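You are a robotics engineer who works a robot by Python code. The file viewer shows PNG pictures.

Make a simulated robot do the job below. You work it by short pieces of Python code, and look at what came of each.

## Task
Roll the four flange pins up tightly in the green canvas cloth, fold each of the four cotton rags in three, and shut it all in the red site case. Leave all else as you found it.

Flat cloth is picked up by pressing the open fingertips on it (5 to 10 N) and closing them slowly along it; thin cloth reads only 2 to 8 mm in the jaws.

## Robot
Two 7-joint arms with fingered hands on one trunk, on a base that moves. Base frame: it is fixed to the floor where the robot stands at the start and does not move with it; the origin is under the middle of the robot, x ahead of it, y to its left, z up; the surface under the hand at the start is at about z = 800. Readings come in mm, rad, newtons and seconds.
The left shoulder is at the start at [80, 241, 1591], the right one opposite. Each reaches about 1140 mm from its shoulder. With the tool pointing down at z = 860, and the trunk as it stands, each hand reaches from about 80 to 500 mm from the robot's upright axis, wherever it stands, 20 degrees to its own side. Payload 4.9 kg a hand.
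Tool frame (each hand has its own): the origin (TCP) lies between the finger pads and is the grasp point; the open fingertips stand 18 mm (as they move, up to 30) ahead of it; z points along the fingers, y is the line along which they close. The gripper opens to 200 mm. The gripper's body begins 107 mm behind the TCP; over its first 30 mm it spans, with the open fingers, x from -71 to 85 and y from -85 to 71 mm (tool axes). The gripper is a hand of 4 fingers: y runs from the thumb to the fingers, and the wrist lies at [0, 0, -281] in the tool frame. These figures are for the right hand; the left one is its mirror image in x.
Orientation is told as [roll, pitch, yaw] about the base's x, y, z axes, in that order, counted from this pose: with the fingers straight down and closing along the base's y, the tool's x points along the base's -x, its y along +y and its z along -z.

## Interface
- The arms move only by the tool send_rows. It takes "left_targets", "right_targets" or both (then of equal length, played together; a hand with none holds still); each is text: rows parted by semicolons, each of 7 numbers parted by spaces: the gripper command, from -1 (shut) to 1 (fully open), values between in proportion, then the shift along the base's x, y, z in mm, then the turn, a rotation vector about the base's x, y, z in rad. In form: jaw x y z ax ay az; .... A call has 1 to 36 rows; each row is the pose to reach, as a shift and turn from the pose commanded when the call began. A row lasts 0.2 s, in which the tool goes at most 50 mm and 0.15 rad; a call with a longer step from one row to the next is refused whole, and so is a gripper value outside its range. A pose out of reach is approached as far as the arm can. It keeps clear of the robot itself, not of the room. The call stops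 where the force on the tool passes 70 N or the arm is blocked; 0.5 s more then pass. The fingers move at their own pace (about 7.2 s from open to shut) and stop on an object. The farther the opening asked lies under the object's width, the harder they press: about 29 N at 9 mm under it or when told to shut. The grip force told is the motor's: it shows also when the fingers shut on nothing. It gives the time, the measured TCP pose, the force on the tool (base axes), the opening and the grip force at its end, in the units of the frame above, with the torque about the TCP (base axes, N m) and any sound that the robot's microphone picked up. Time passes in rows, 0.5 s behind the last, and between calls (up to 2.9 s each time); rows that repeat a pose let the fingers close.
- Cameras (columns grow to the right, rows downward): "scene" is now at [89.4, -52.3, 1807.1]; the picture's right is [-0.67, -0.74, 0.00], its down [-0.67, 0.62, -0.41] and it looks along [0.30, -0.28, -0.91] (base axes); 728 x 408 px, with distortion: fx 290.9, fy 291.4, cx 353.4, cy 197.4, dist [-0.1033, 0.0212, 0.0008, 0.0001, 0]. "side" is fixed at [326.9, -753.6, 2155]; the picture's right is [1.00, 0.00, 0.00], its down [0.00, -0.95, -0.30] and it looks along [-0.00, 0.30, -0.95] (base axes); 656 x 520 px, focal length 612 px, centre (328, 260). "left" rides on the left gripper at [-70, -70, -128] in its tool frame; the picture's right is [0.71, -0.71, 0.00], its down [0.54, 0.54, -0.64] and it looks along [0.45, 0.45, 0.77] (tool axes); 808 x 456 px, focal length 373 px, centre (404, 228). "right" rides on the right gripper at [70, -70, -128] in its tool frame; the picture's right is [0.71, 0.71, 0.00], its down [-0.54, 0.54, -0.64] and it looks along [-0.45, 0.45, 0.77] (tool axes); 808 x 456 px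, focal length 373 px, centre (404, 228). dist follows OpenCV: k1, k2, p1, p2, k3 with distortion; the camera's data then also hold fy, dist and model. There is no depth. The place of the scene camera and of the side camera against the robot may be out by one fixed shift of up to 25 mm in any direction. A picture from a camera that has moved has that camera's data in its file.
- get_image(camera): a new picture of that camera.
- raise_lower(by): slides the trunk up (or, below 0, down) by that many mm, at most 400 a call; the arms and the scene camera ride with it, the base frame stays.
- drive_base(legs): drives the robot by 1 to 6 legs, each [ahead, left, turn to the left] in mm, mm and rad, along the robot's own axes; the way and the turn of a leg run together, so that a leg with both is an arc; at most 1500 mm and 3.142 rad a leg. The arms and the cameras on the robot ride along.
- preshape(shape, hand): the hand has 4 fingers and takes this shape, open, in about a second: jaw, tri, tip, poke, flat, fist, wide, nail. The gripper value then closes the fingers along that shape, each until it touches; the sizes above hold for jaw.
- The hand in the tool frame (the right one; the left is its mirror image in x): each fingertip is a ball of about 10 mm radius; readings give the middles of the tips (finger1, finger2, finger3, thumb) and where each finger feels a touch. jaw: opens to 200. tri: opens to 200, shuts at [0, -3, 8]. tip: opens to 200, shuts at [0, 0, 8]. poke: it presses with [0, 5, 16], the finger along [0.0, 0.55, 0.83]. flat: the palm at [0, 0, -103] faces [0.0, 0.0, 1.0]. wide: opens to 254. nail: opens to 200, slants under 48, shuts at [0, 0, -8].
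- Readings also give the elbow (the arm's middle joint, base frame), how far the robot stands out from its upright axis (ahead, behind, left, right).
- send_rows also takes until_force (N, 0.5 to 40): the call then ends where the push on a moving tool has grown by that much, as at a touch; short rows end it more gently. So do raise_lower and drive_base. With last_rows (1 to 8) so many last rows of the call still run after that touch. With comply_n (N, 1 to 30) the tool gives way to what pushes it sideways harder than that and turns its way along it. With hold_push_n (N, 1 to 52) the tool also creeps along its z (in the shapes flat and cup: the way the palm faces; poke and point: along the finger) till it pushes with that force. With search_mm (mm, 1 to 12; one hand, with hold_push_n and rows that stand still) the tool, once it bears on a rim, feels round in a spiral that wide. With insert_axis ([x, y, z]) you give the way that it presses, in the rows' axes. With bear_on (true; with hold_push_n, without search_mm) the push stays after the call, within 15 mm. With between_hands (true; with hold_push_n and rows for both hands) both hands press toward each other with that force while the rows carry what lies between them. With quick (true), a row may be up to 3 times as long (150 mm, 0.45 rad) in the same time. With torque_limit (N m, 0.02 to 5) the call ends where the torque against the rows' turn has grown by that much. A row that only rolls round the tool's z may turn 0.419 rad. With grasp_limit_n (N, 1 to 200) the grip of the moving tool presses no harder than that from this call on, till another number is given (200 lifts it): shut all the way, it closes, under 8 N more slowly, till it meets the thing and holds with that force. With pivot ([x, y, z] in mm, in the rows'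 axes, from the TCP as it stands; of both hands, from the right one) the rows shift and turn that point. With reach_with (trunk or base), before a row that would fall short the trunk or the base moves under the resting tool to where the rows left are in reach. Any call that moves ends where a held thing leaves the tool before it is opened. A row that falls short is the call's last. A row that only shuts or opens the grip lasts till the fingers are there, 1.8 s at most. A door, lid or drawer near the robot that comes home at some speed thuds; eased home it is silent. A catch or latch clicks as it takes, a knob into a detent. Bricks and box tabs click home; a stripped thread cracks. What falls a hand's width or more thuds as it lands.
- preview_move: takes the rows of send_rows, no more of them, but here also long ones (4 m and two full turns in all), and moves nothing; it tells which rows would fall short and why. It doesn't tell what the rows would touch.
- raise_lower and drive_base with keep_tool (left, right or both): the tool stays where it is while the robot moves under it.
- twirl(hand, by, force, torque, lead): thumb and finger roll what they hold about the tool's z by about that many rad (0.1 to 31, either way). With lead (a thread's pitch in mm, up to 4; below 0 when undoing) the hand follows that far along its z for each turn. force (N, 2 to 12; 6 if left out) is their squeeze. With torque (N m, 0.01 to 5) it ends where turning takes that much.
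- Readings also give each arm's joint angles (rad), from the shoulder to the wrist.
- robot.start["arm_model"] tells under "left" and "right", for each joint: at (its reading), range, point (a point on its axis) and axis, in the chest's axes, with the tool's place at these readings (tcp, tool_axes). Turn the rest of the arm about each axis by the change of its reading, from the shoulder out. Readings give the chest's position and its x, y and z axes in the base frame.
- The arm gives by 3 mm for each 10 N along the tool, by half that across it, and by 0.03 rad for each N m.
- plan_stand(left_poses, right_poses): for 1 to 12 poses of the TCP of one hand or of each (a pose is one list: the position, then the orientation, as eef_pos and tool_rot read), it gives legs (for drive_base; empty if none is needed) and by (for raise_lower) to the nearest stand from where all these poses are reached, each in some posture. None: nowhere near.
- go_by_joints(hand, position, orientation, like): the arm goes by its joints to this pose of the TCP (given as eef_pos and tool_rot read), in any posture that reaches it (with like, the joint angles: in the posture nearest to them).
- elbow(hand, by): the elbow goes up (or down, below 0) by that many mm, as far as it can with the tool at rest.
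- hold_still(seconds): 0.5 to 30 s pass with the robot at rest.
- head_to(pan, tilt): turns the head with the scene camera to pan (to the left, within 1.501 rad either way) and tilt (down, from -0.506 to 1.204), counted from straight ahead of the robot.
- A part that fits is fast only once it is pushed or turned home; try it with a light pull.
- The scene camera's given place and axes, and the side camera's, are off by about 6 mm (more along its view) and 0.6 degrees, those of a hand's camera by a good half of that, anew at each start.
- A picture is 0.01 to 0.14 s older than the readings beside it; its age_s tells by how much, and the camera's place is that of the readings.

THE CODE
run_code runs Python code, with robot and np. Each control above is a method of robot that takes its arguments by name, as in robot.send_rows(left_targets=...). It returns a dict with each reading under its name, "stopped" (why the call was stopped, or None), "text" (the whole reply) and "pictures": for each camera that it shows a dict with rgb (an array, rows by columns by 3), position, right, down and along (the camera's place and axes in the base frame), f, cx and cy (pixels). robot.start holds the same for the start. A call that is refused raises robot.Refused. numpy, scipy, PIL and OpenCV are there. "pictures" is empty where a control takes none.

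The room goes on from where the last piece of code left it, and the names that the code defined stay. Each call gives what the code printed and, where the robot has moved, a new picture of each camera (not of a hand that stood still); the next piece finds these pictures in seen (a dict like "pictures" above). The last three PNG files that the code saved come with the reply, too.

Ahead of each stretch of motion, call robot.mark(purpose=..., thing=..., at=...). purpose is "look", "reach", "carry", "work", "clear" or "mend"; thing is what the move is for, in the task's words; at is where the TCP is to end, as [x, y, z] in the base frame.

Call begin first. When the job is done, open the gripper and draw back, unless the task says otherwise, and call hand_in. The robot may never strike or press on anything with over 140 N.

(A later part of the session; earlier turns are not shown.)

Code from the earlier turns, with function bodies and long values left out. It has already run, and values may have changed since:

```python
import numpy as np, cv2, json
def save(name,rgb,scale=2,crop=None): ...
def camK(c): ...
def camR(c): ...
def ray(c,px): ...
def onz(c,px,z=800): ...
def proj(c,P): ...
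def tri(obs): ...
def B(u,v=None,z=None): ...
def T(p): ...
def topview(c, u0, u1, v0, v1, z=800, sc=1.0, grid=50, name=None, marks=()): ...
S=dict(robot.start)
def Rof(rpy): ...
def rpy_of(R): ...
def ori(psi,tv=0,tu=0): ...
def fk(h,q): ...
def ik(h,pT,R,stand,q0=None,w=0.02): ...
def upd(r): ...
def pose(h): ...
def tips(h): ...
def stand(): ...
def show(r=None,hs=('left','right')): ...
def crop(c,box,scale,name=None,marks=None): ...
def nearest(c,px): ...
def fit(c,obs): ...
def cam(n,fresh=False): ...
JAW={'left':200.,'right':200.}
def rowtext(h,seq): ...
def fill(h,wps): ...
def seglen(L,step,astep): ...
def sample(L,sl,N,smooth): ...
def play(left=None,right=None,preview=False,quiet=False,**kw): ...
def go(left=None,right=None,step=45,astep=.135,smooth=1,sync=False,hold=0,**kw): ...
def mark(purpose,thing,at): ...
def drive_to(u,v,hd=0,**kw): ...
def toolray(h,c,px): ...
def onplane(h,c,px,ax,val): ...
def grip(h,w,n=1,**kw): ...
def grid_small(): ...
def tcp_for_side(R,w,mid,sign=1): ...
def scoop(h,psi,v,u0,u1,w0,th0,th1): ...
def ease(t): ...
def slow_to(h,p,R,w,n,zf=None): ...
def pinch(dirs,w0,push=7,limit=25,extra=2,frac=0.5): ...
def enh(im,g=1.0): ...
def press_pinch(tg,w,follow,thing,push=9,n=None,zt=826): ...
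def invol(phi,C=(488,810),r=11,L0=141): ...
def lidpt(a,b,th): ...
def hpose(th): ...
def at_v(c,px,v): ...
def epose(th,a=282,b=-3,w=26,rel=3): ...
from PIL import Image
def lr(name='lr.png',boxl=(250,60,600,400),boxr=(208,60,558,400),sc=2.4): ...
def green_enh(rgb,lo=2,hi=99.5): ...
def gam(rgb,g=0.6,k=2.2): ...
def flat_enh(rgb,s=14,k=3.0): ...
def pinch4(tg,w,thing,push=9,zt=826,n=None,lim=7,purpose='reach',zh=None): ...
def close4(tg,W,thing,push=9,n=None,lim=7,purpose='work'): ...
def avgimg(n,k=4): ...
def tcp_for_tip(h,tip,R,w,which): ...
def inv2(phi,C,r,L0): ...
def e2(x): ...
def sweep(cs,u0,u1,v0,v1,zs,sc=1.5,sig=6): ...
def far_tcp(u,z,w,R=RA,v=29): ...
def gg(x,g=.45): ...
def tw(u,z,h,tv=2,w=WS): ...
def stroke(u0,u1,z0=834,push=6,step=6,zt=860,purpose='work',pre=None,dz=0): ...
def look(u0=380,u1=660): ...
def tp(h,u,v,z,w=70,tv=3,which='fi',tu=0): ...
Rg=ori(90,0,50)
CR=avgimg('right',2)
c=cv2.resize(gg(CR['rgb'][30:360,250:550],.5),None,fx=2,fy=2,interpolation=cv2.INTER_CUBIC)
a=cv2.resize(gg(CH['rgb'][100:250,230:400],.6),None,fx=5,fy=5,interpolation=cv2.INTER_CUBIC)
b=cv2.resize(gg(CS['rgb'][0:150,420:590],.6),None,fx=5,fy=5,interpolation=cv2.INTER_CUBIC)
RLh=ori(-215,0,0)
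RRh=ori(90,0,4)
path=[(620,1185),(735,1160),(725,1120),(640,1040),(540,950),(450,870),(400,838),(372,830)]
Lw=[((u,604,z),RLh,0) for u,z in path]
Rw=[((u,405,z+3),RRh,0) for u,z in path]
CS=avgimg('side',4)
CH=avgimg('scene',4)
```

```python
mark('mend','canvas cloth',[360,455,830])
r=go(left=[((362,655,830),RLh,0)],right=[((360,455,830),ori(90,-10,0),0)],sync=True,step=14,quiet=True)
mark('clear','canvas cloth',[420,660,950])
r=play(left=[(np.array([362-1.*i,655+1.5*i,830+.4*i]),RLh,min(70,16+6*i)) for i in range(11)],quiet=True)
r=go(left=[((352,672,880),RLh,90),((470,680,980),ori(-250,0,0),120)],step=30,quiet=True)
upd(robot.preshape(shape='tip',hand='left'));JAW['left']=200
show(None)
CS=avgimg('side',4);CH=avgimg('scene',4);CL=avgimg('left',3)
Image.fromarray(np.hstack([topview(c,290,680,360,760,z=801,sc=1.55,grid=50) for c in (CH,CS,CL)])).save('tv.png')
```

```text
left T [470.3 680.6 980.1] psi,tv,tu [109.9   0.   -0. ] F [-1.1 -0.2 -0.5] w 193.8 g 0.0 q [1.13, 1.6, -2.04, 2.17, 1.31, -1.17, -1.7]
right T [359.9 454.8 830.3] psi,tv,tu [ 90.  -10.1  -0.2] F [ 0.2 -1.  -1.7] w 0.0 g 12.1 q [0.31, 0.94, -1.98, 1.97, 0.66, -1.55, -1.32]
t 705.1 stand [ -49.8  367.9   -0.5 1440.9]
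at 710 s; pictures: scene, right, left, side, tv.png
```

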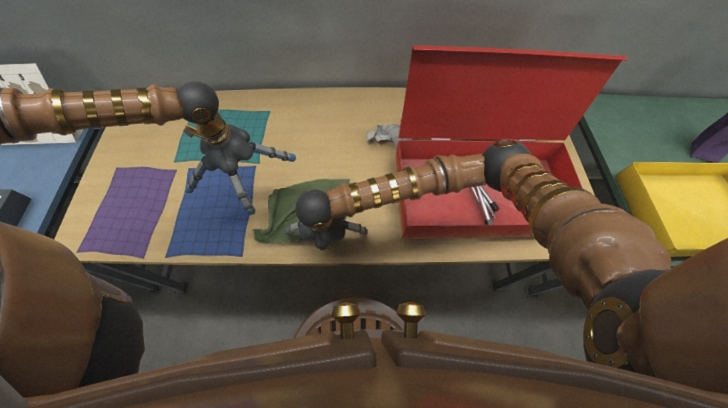

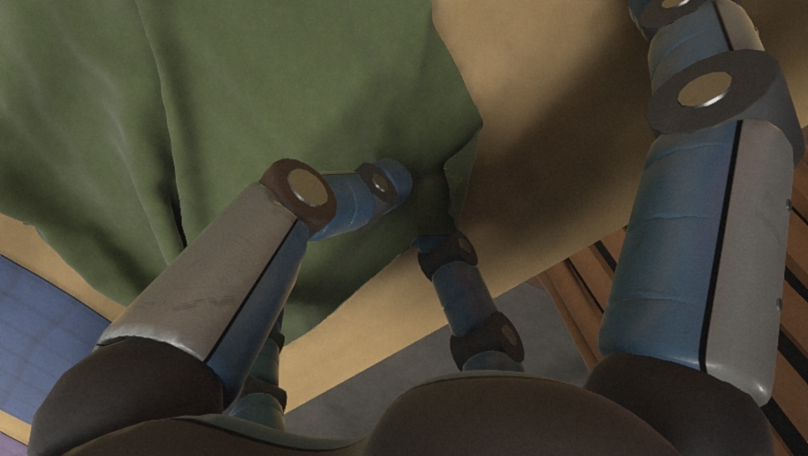

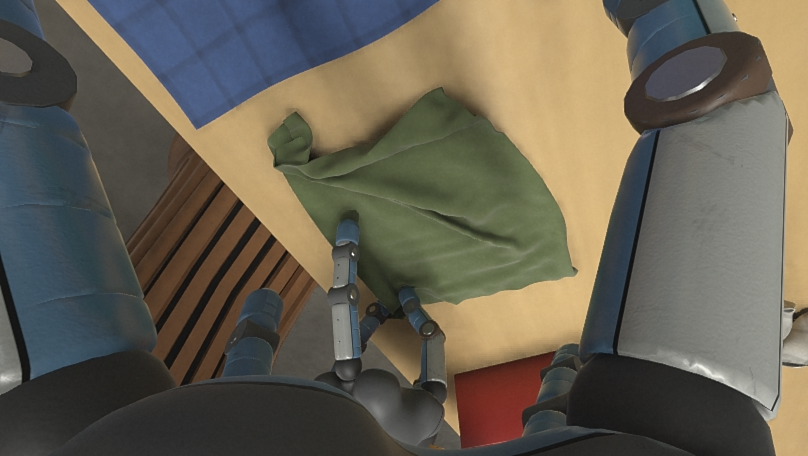

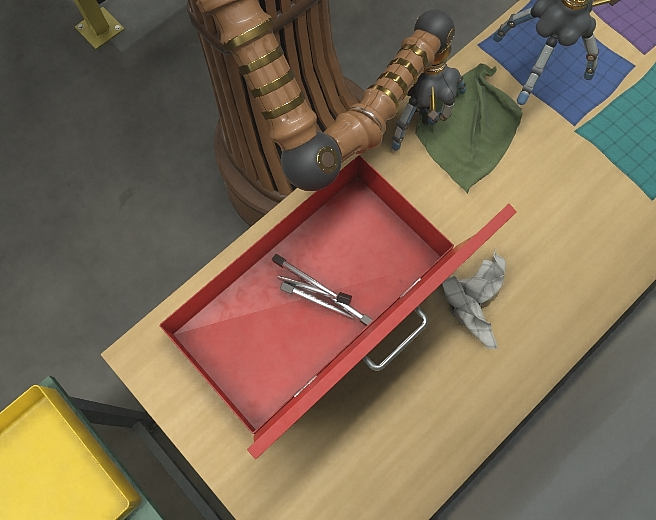

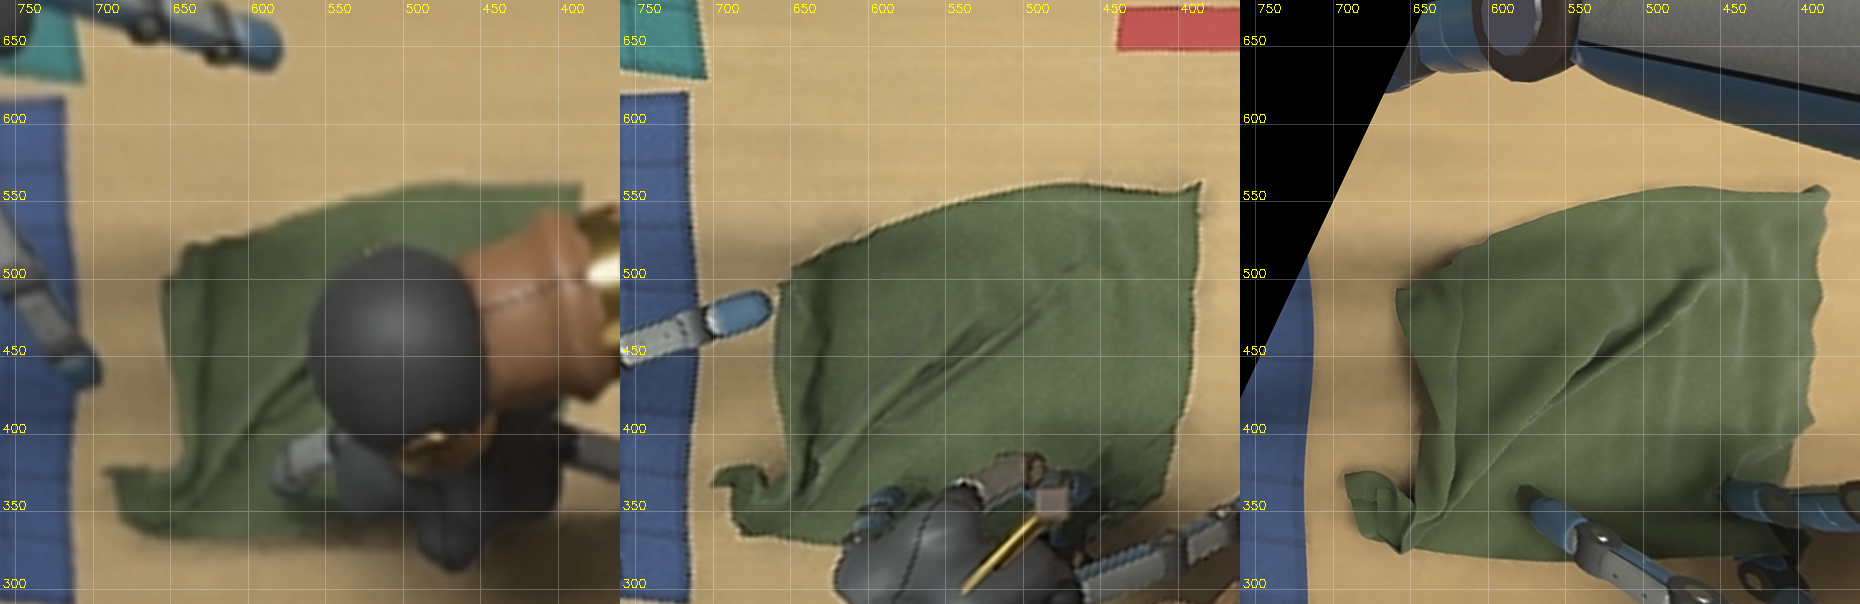

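```python
RL9=ori(-270,0,0)
mark('reach','canvas cloth',[519,402,820])
go(left=[((530,500,930),RL9,90),((520,402,860),RL9,36)],preview=True)
r=go(left=[((525,560,950),RL9,110),((522,430,890),RL9,50),((519,402,850),RL9,36)],step=11,quiet=True)
print(S['left_width'])
r=press_pinch({'left':((519,402),RL9,(0,0))},36,0,'canvas cloth')
lr('lr.png')
```

```text
every row is in reach
left fingertips at the last pose, as now bent (base frame): [[755.0, -5.0, 874.0], [574.0, -25.0, 852.0], [543.0, -204.0, 872.0], [724.0, -185.0, 852.0]]
35.7
{'left': (np.float64(819.3), np.float64(8.2))}
  > left_mean force: [-0.65, -1.26, 9.76]
  > right_mean force: [0.56, -0.86, -1.12]
  > left joints allow a turn about the tool's z of: [1.396, -5.411]
left T [520.  401.2 821.6] psi,tv,tu [90.1 -0.1  0. ] F [ 0.6 -1.4  9.3] w 0.0 g 6.7 q [0.47, 1.26, -2.07, 1.72, 1.15, -1.15, -1.72]
t 725.1 stand [ -49.8  367.9   -0.5 1441.7]
left [[-116.1, -0.7, 7.5], [-0.4, 9.8, 10.5], [129.2, 0.3, -0.2], [-0.5, -3.6, 9.9]]
at 725 s; pictures: scene, left, side, lr.png
```

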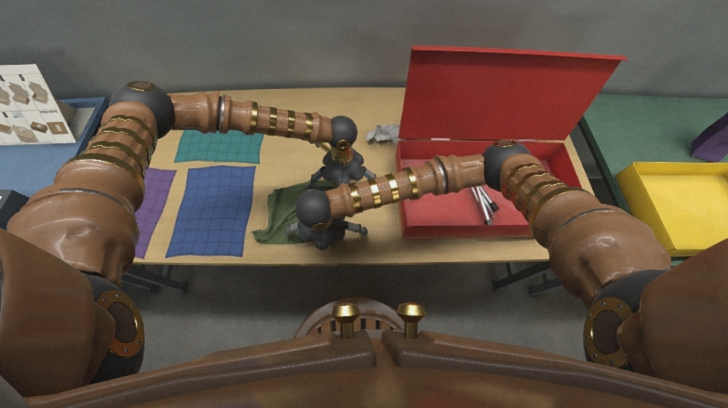

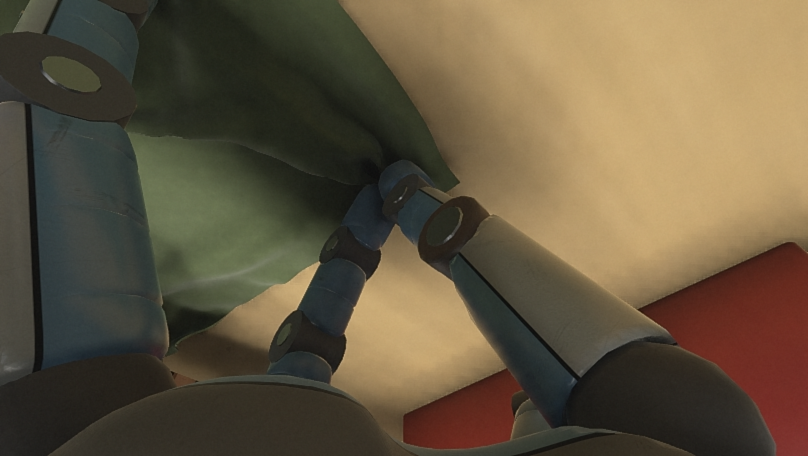

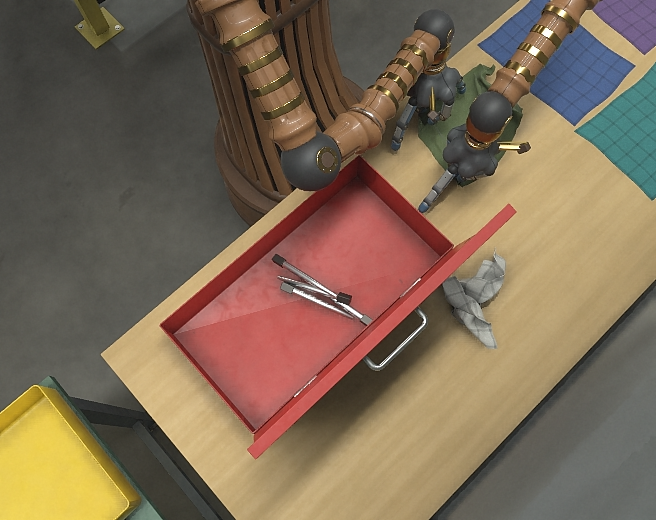

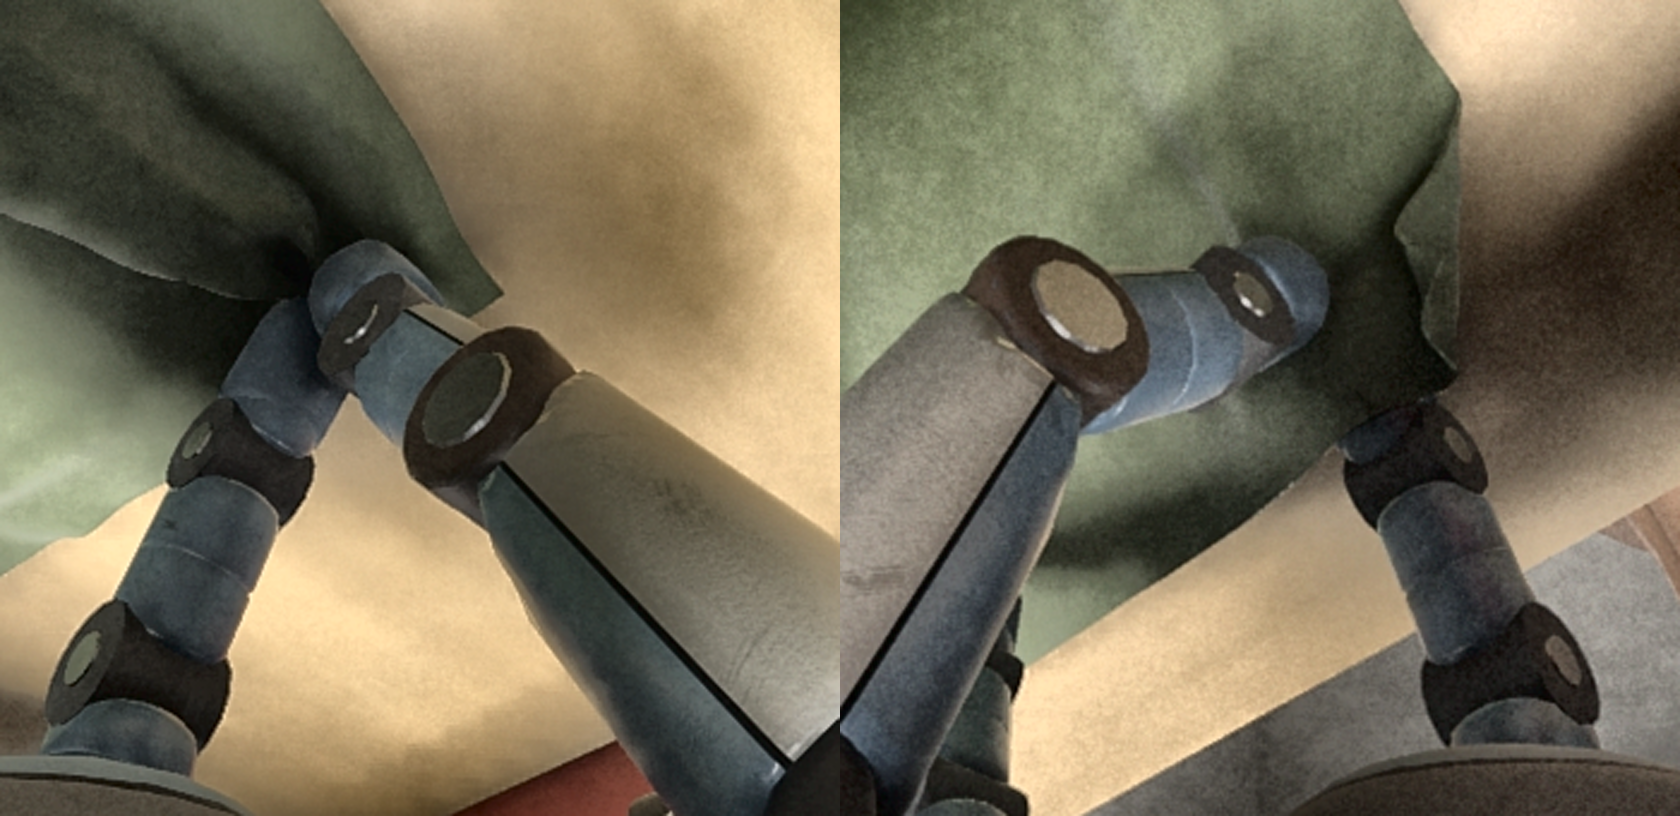

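```python
mark('mend','canvas cloth',[600,420,1170])
c0=np.array([440,428.]);c1=np.array([600,505.]);Lw=[];Rw=[]
for s,z in ((0,850),(.1,920),(.3,1000),(.55,1080),(.8,1140),(1,1170)):
    a=np.radians(-18.5+108.5*s);d=(84+3*s)*np.array([np.cos(a),np.sin(a)]);c=c0+(c1-c0)*s
    Lw.append(((*(c+d),z),ori(-270+90*s,0,0),0));Rw.append(((*(c-d),z+3),ori(90+35*s,-10*(1-s),4*s),0))
go(left=Lw,right=Rw,sync=True,preview=True)
r=go(left=Lw,right=Rw,sync=True,step=24,astep=.1,hold=3)
CH=avgimg('scene',3);CS=avgimg('side',3)
a=cv2.resize(gg(CH['rgb'][60:210,230:400],.6),None,fx=5,fy=5,interpolation=cv2.INTER_CUBIC)
b=cv2.resize(gg(CS['rgb'][20:170,470:640],.6),None,fx=5,fy=5,interpolation=cv2.INTER_CUBIC)
Image.fromarray(np.hstack([a,b])).save('tv.png')
```

```text
every row is in reach
left fingertips at the last pose, as now bent (base frame): [[763.0, 53.0, 1160.0], [835.0, -38.0, 1157.0], [931.0, -125.0, 1167.0], [845.0, -28.0, 1157.0]]
right fingertips at the last pose, as now bent (base frame): [[693.0, -263.0, 1160.0], [708.0, -150.0, 1164.0], [740.0, -37.0, 1172.0], [726.0, -152.0, 1164.0]]
  > left_mean force: [-1.31, 1.77, 0.87]
  > right_mean force: [-0.41, 1.29, -1.72]
  > left joints allow a turn about the tool's z of: [2.443, -3.491]
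  > right joints allow a turn about the tool's z of: [5.411, -0.524]
left T [ 599.6  592.6 1166.7] psi,tv,tu [179.9   0.   -0.3] F [-1.5  0.3  1. ] w 1.7 g 3.1 q [0.89, 1.66, -1.61, 1.92, 1.63, -1.49, -0.54]
right T [ 600.6  418.5 1172.1] psi,tv,tu [124.7  -0.1   3.9] F [-1.3  0.7 -1.8] w 0.0 g 11.7 q [0.34, 1.42, -1.39, 1.71, 1.45, -1.7, -2.4]
t 731.1 stand [ -49.8  367.9   -0.5 1440.9]
at 734 s; pictures: scene, right, left, side, tv.png
```

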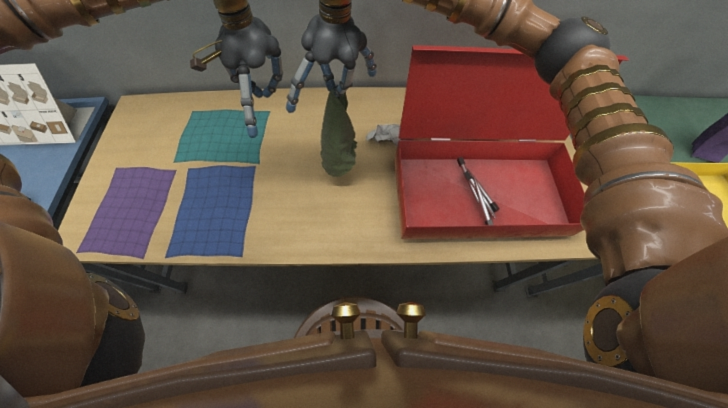

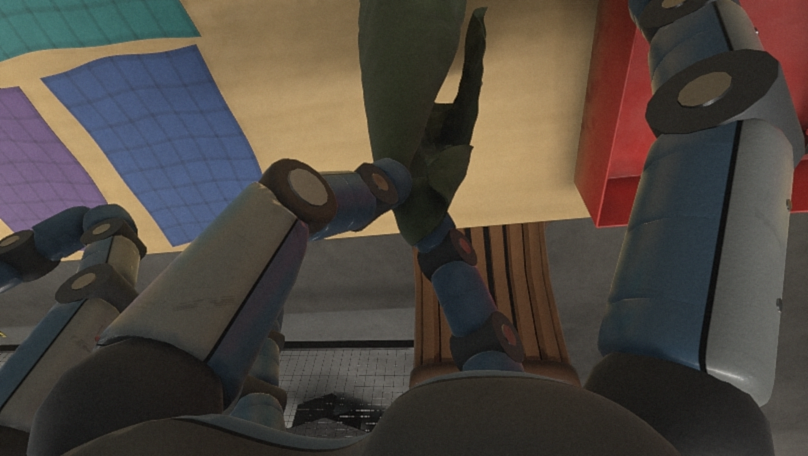

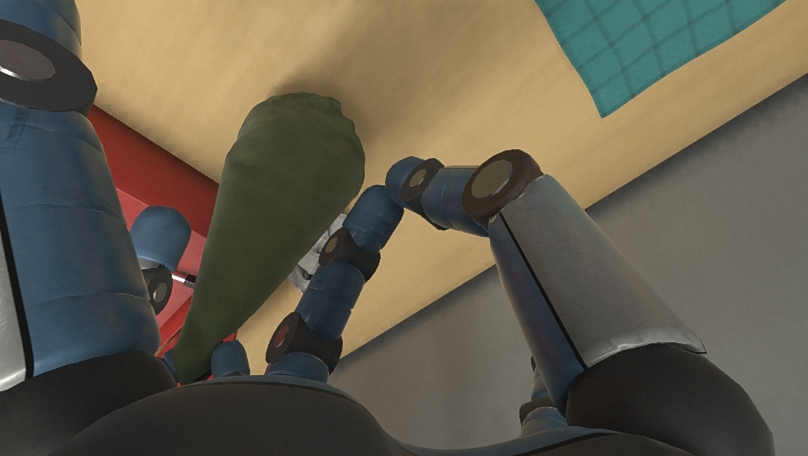

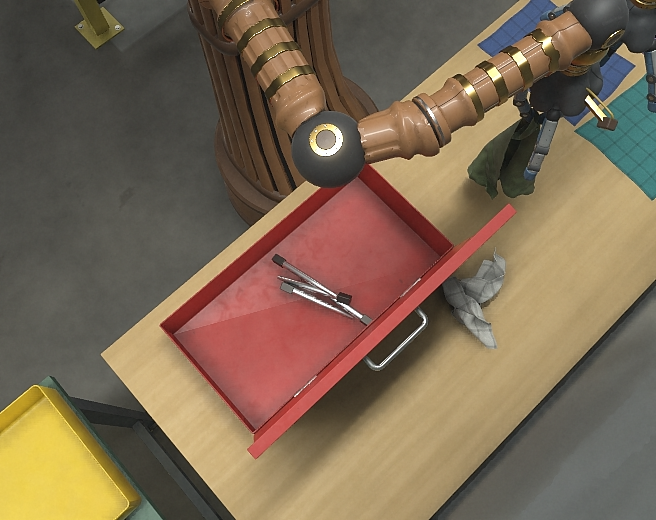

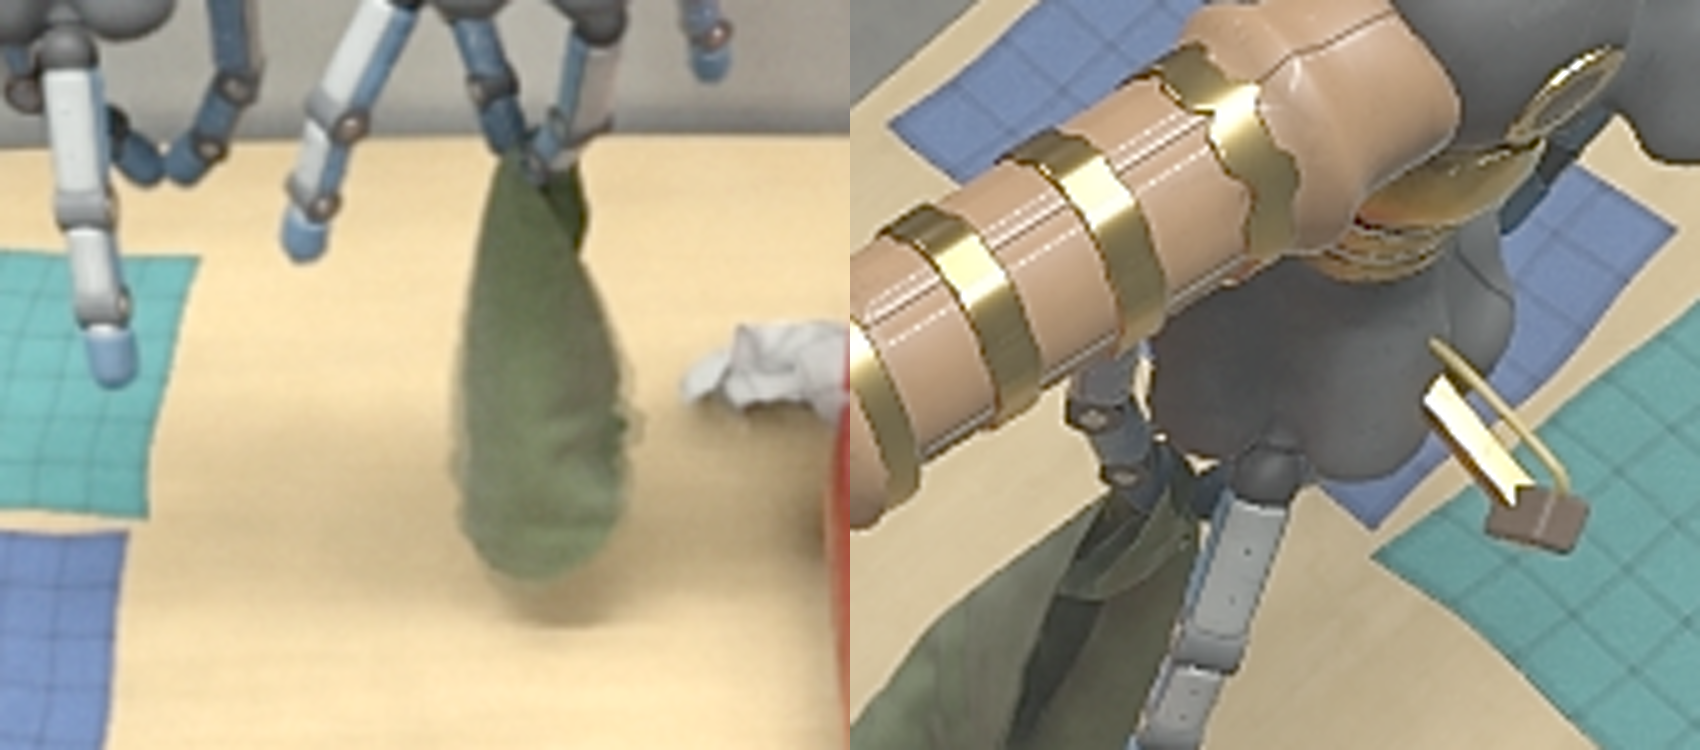

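```python
mark('mend','canvas cloth',[520,680,1050])
r=go(left=[((570,650,1140),ori(-215,0,-15),40),((530,700,1080),ori(-250,0,-38),55),((510,690,1045),ori(-270,0,-50),55)],right=[((570,425,1215),ori(70,0,0),0),((530,430,1240),ori(15,0,0),0),((500,430,1245),ori(-40,0,0),0)],sync=True,step=22,astep=.14,hold=6)
CS=avgimg('side',4);CH=avgimg('scene',4);CL=avgimg('left',4)
def tri3(bh=(270,85,390,215),bs=(420,40,540,170),bl=(380,0,620,260)):
    a=cv2.resize(gg(CH['rgb'][bh[1]:bh[3],bh[0]:bh[2]],.6),None,fx=5,fy=5,interpolation=cv2.INTER_CUBIC)
    b=cv2.resize(gg(CS['rgb'][bs[1]:bs[3],bs[0]:bs[2]],.6),None,fx=5,fy=5,interpolation=cv2.INTER_CUBIC)
    c=cv2.resize(gg(CL['rgb'][bl[1]:bl[3],bl[0]:bl[2]],.5),None,fx=2.5,fy=2.5,interpolation=cv2.INTER_CUBIC)
    Image.fromarray(np.hstack([a,b,c])).save('tv.png')
tri3()
```

```text
> left_mean force: [-1.99, -0.09, 0.89]
  > right_mean force: [1.03, -0.59, -1.79]
  > left joints allow a turn about the tool's z of: [0.175, -6.283]
  > right joints allow a turn about the tool's z of: [2.269, -3.665]
left T [ 509.5  690.2 1045.6] psi,tv,tu [ 90.1  -0.4 -50. ] F [-1.2 -1.3  0.9] w 55.4 g 0.0 q [1.51, 1.03, -1.6, 1.81, 1.87, -1.41, -2.88]
right T [ 499.9  430.2 1245.4] psi,tv,tu [-39.7   0.2  -0.1] F [ 1.   0.5 -2.2] w 0.0 g 12.0 q [0.32, 1.63, -1.42, 1.92, 1.68, -1.69, 0.72]
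t 740.8 stand [ -49.8  367.9   -0.5 1440.8]
at 746 s; pictures: scene, right, left, side, tv.png
```

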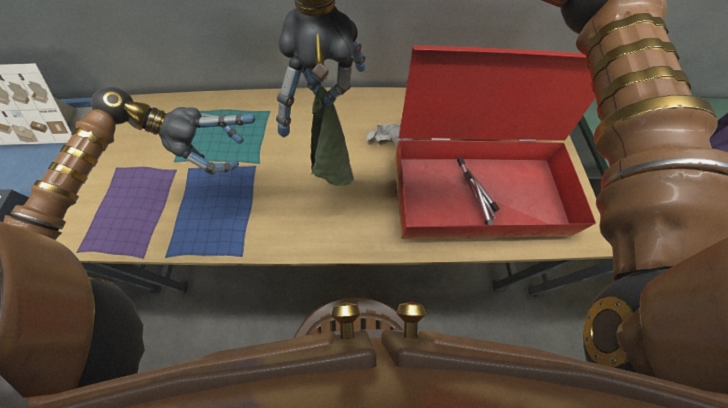

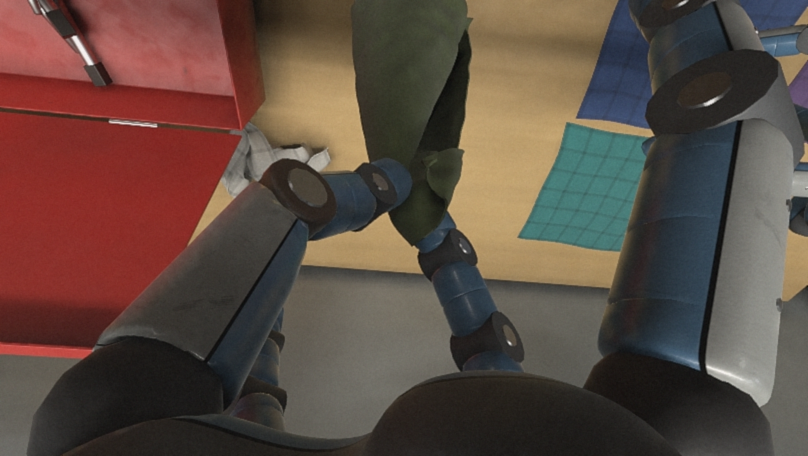

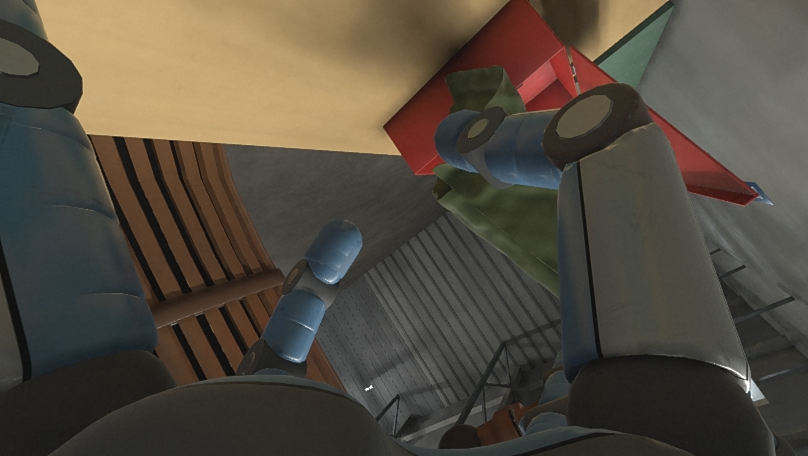

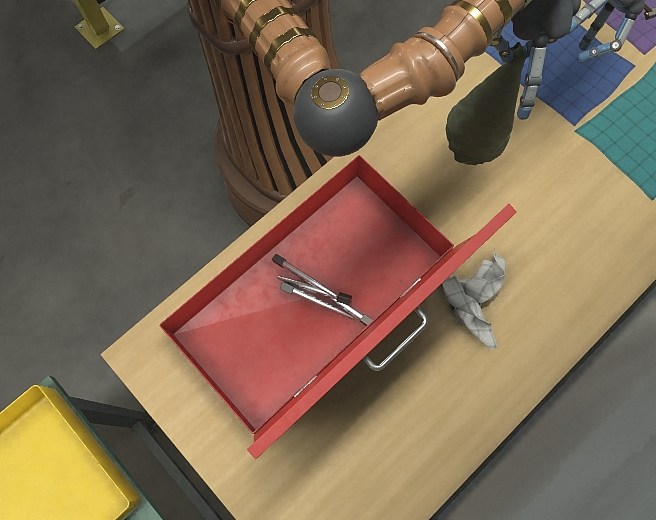

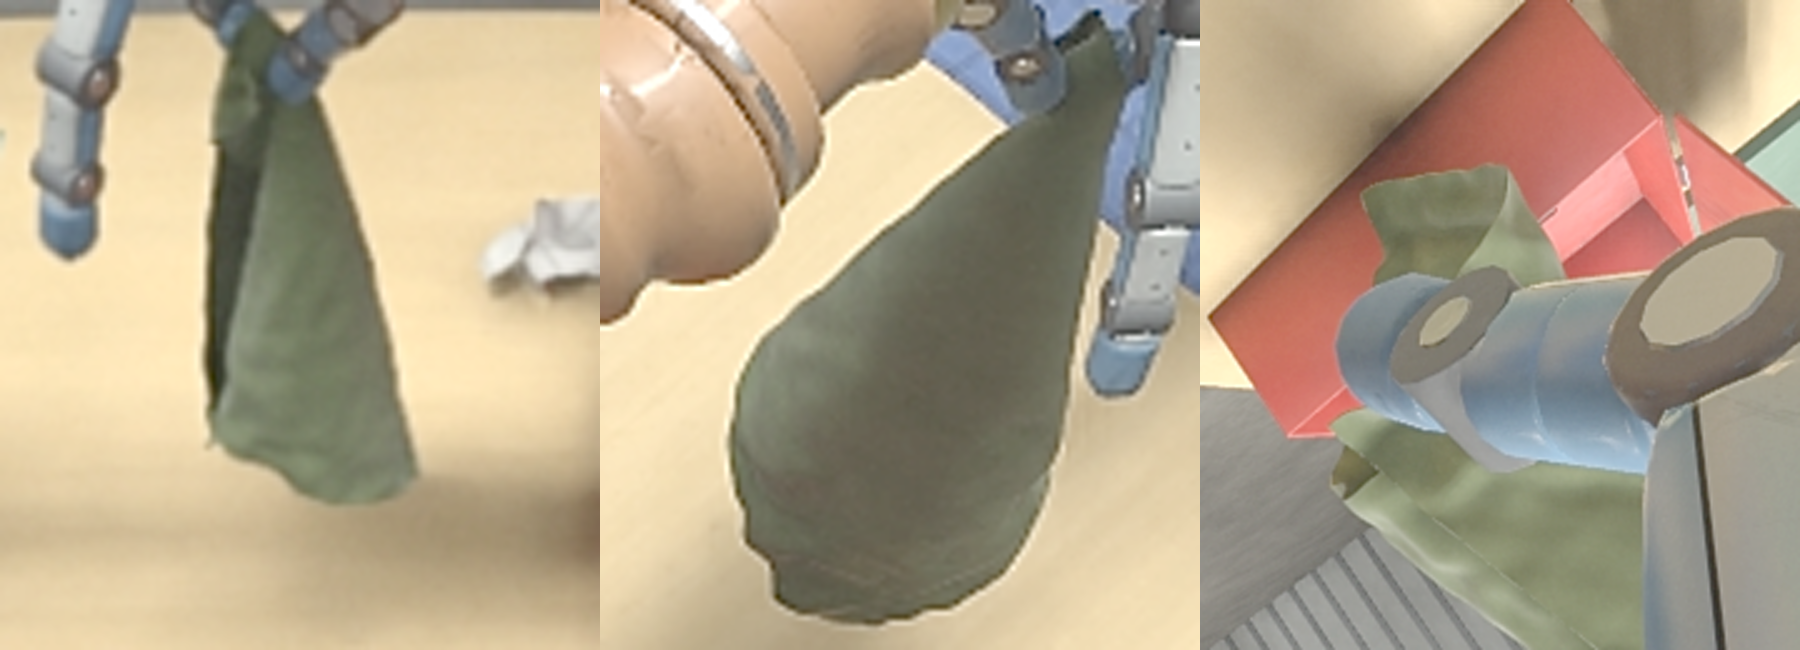

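```python
CR=avgimg('right',3)
for nm,o in (('a',[(CL,(432.8,168)),(CR,(472,18))]),('b',[(CL,(432.8,168)),(CH,(311.6,174))]),('c',[(CL,(433,193)),(CH,(314,172))]),('d',[(CR,(472,18)),(CH,(311.6,174))]),('e',[(CL,(445,76)),(CH,(353,180))])):
    p,e=tri(o);print(nm,T(p),e)
a=cv2.resize(gg(CR['rgb'][0:240,340:500],.5),None,fx=4,fy=4,interpolation=cv2.INTER_CUBIC)
b=cv2.resize(gg(CL['rgb'][60:300,410:570],.5),None,fx=4,fy=4,interpolation=cv2.INTER_CUBIC)
c=cv2.resize(gg(avgimg('scene',10)['rgb'][80:200,290:370],.5),None,fx=8,fy=8,interpolation=cv2.INTER_CUBIC)
Image.fromarray(np.hstack([a,b,c])).save('tv.png')
```

```text
a [466.  489.1 988.4] [0.9, 0.9]
b [464.8 484.6 987.9] [1.4, 1.4]
c [ 452.3  476.9 1009. ] [6.6, 6.6]
d [466.8 486.6 987.5] [2.3, 2.3]
e [508.9 372.  878.9] [1.5, 1.5]
at 755 s; pictures: tv.png
```

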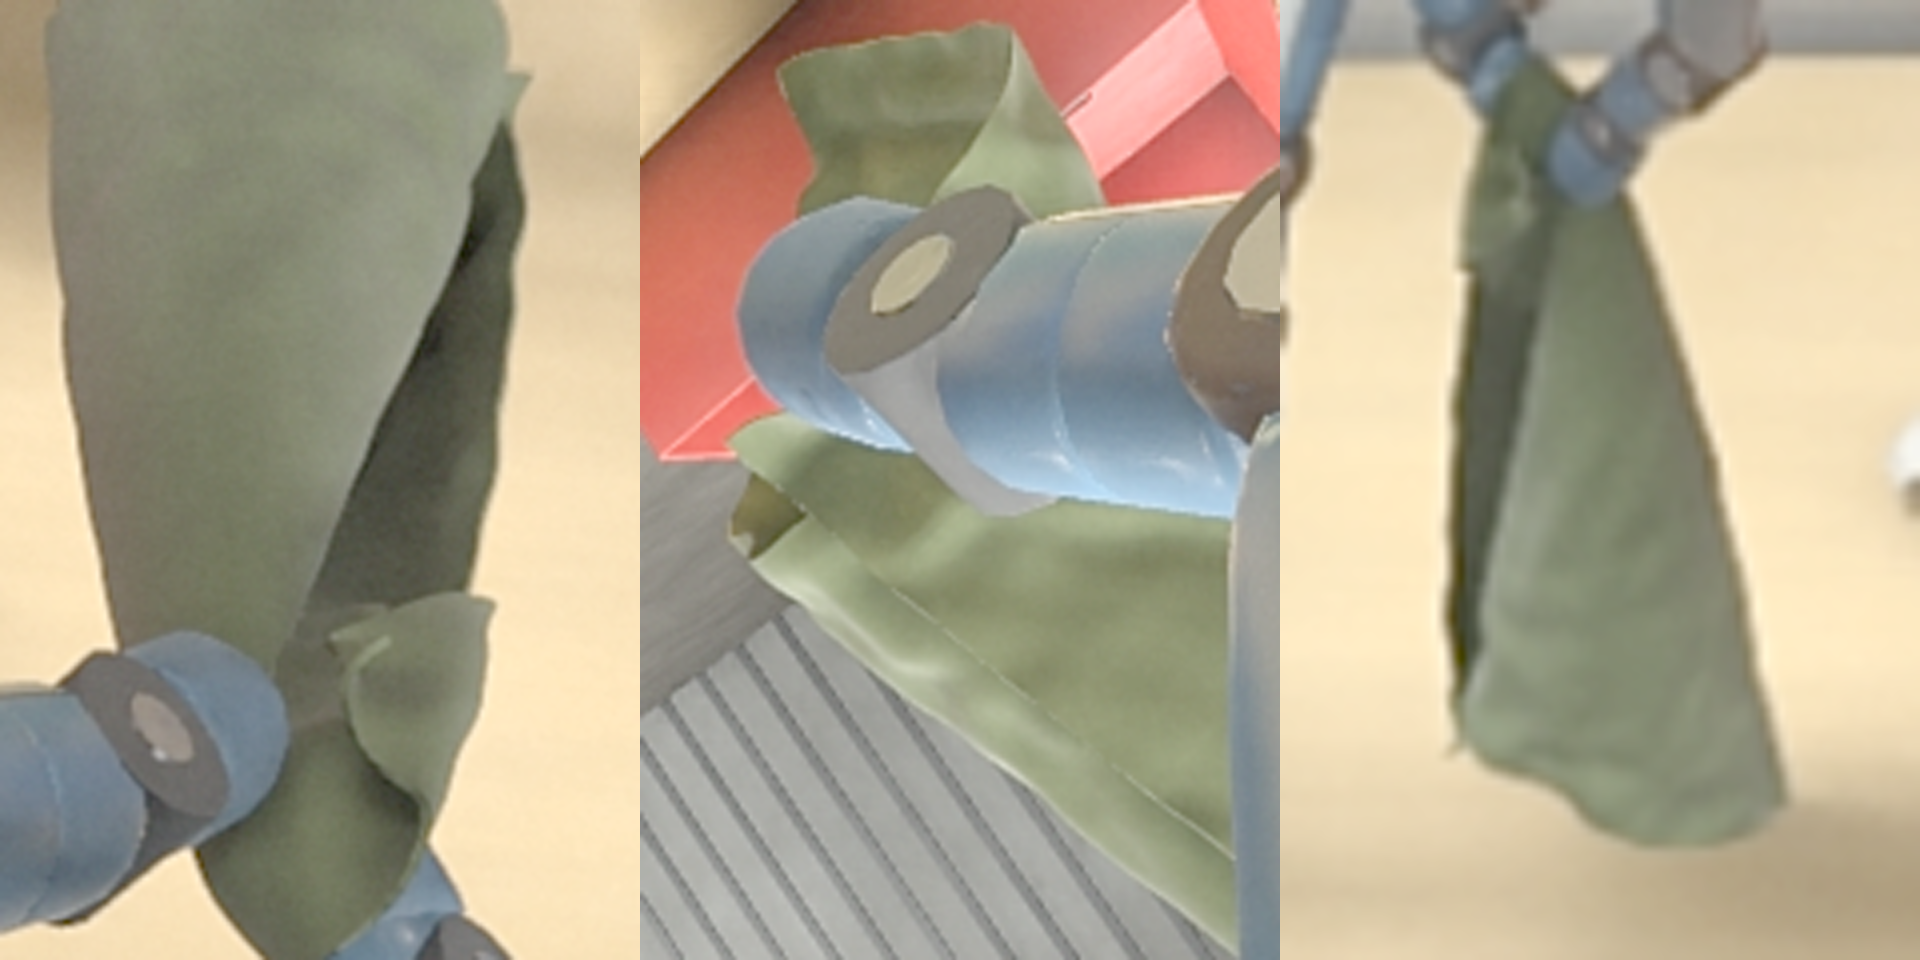

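```python
RLg=ori(-90,0,-75)
mark('mend','canvas cloth',[520,600,1010])
Lw=[((512,680,1040),ori(-210,0,-58),45),((516,650,1025),ori(-150,0,-66),40),((520,610,1008),RLg,40)];Rw=[((492,430,1245),ori(-65,0,0),0),((484,430,1245),ori(-90,0,0),0),((476,430,1245),ori(-113,0,0),0)]
go(left=Lw,right=Rw,sync=True,preview=True)
r=go(left=Lw,right=Rw,sync=True,step=22,astep=.14,hold=8)
CS=avgimg('side',3);CH=avgimg('scene',6);CL=avgimg('left',3);CR=avgimg('right',3)
a=cv2.resize(gg(CR['rgb'][0:240,340:500],.5),None,fx=4,fy=4,interpolation=cv2.INTER_CUBIC)
b=cv2.resize(gg(CL['rgb'][20:340,300:560],.5),None,fx=3,fy=3,interpolation=cv2.INTER_CUBIC)
c=cv2.resize(gg(CH['rgb'][80:200,280:360],.5),None,fx=8,fy=8,interpolation=cv2.INTER_CUBIC)
Image.fromarray(np.hstack([a,b,c])).save('tv.png')
```

```text
left hand would fall short: row 25, 26 (row 25: joint 7 at its end (1 is at the shoulder); short by 2.0 mm and 1.379 rad; another posture of the arm reaches the last pose; with reach_with the robot looks for a place from which the rows are in reach)
left fingertips at the last pose, as now bent (base frame): [[783.0, 21.0, 1152.0], [821.0, 6.0, 1006.0], [837.0, 73.0, 870.0], [770.0, 60.0, 1005.0]]
right fingertips at the last pose, as now bent (base frame): [[747.0, -13.0, 1239.0], [643.0, -61.0, 1237.0], [530.0, -92.0, 1238.0], [636.0, -44.0, 1236.0]]
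Traceback (most recent call last):
  File "code162", line 5, in <module>
    r=go(left=Lw,right=Rw,sync=True,step=22,astep=.14,hold=8)
  File "code6", line 73, in go
    r=play(**{h:seq[h][i:i+36] for h in seq},**kw)
  File "code6", line 53, in play
    r=robot.send_rows(**a,**kw)
Refused: row 23 steps farther than a row can; nothing moved
at 756 s; pictures: scene, side
```

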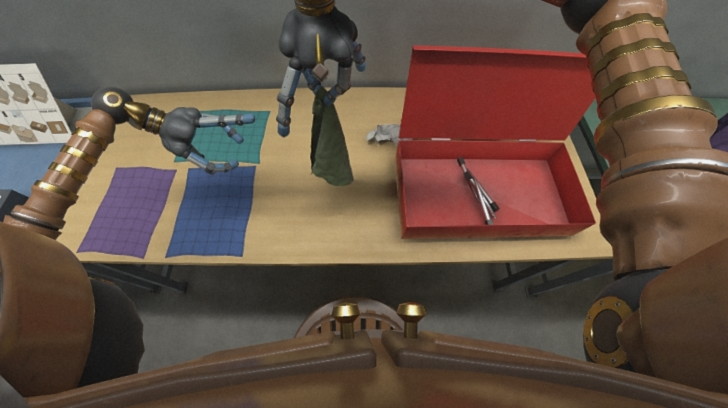

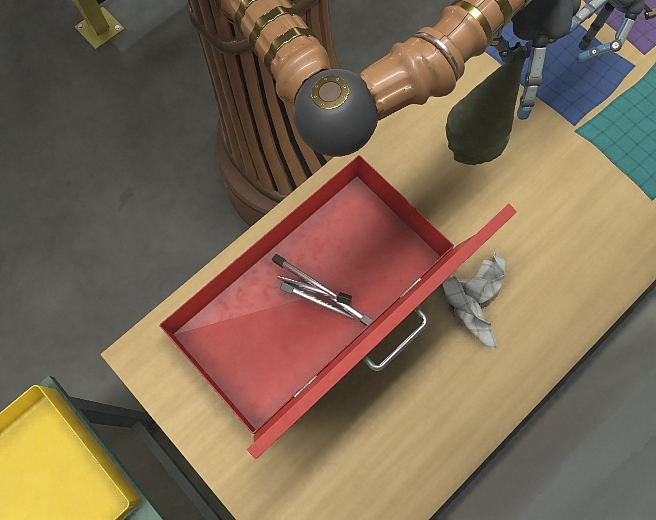

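```python
r=go(left=[((516,650,1028),ori(-180,0,-62),42)],right=[((488,430,1245),ori(-78,0,0),0)],sync=True,step=22,astep=.14,smooth=0,quiet=True)
r=go(left=[((520,610,1008),RLg,40)],right=[((476,430,1245),ori(-113,0,0),0)],sync=True,step=22,astep=.14,hold=8)
CS=avgimg('side',3);CH=avgimg('scene',6);CL=avgimg('left',3);CR=avgimg('right',3)
a=cv2.resize(gg(CR['rgb'][0:240,340:500],.5),None,fx=4,fy=4,interpolation=cv2.INTER_CUBIC)
b=cv2.resize(gg(CL['rgb'][20:340,300:560],.5),None,fx=3,fy=3,interpolation=cv2.INTER_CUBIC)
c=cv2.resize(gg(CH['rgb'][80:200,280:360],.5),None,fx=8,fy=8,interpolation=cv2.INTER_CUBIC)
Image.fromarray(np.hstack([a,b,c])).save('tv.png')
```

```text
> left_mean force: [-3.09, -0.12, 0.83]
  > right_mean force: [0.45, -0.38, -1.68]
  > left joints allow a turn about the tool's z of: [3.142, -3.491]
  > right joints allow a turn about the tool's z of: [1.047, -5.061]
left T [ 520.1  609.6 1008.5] psi,tv,tu [-90.    0.2 -75. ] F [-2.  -2.3  0.9] w 40.7 g 0.1 q [1.39, 1.09, -1.91, 1.59, 2.47, -1.16, -0.22]
right T [ 475.1  429.5 1245.2] psi,tv,tu [-113.     0.1    0.2] F [ 0.6  0.2 -1.7] w 0.0 g 12.3 q [0.34, 1.69, -1.46, 1.98, 1.72, -1.62, 2.05]
t 767.2 stand [ -49.8  367.9   -0.5 1441.6]
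at 774 s; pictures: scene, right, left, side
```

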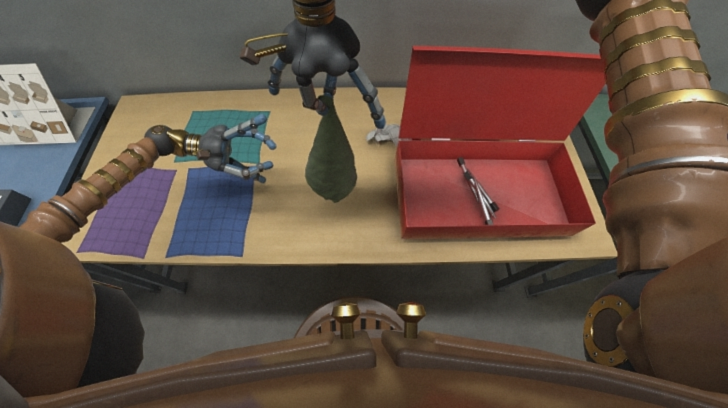

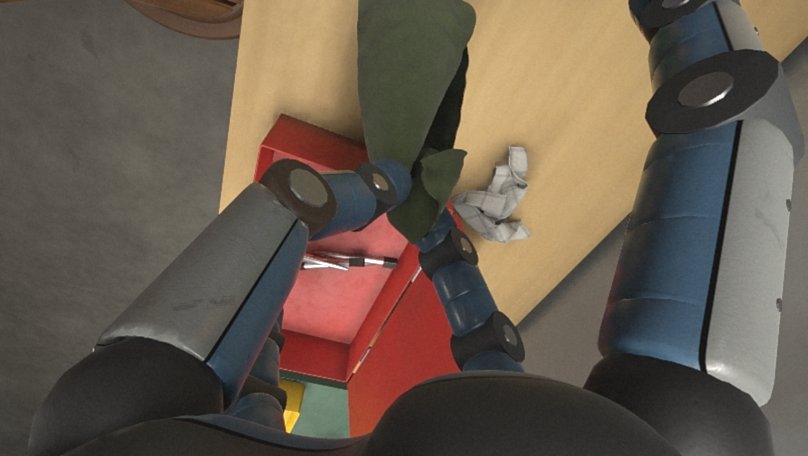

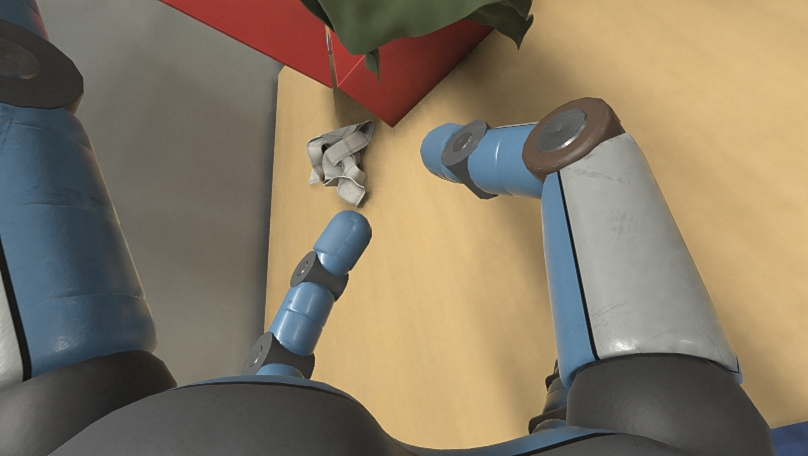

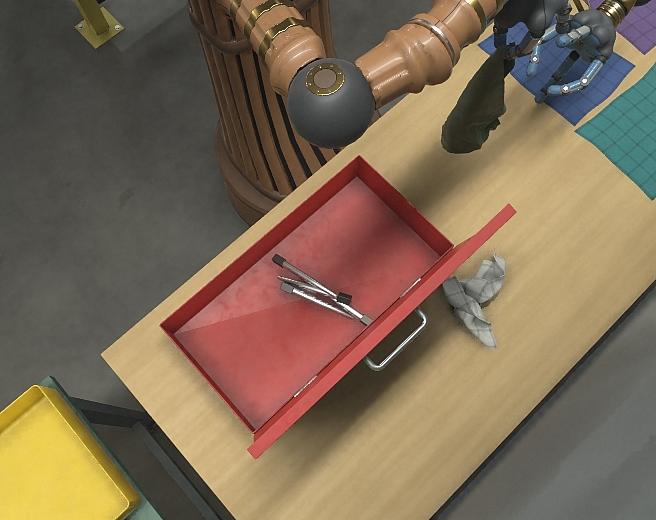

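```python
CS=avgimg('side',6);CH=avgimg('scene',6);CL=avgimg('left',4);CR=avgimg('right',3)
b=cv2.resize(gg(CL['rgb'][0:110,280:550],.5),None,fx=5,fy=5,interpolation=cv2.INTER_CUBIC)
c=cv2.resize(gg(CS['rgb'][50:160,430:540],.5),None,fx=5,fy=5,interpolation=cv2.INTER_CUBIC)
Image.fromarray(np.hstack([b,c])).save('tv2.png')
for z in (960,980,990,1000,1020): print(z,T(onz(CL,(378,80),z)),T(onz(CL,(358,54),z)),T(onz(CS,(499,124),z)))
```

```text
960 [544.3 401.2 960. ] [559.3 326.7 960. ] [521.  483.2 960. ]
980 [531.7 443.2 980. ] [544.6 378.7 980. ] [525.2 470.7 980. ]
990 [525.4 464.2 990. ] [537.3 404.7 990. ] [527.2 464.4 990. ]
1000 [ 519.1  485.2 1000. ] [ 530.   430.7 1000. ] [ 529.3  458.2 1000. ]
1020 [ 506.5  527.2 1020. ] [ 515.4  482.7 1020. ] [ 533.4  445.7 1020. ]
at 786 s; pictures: tv2.png
```

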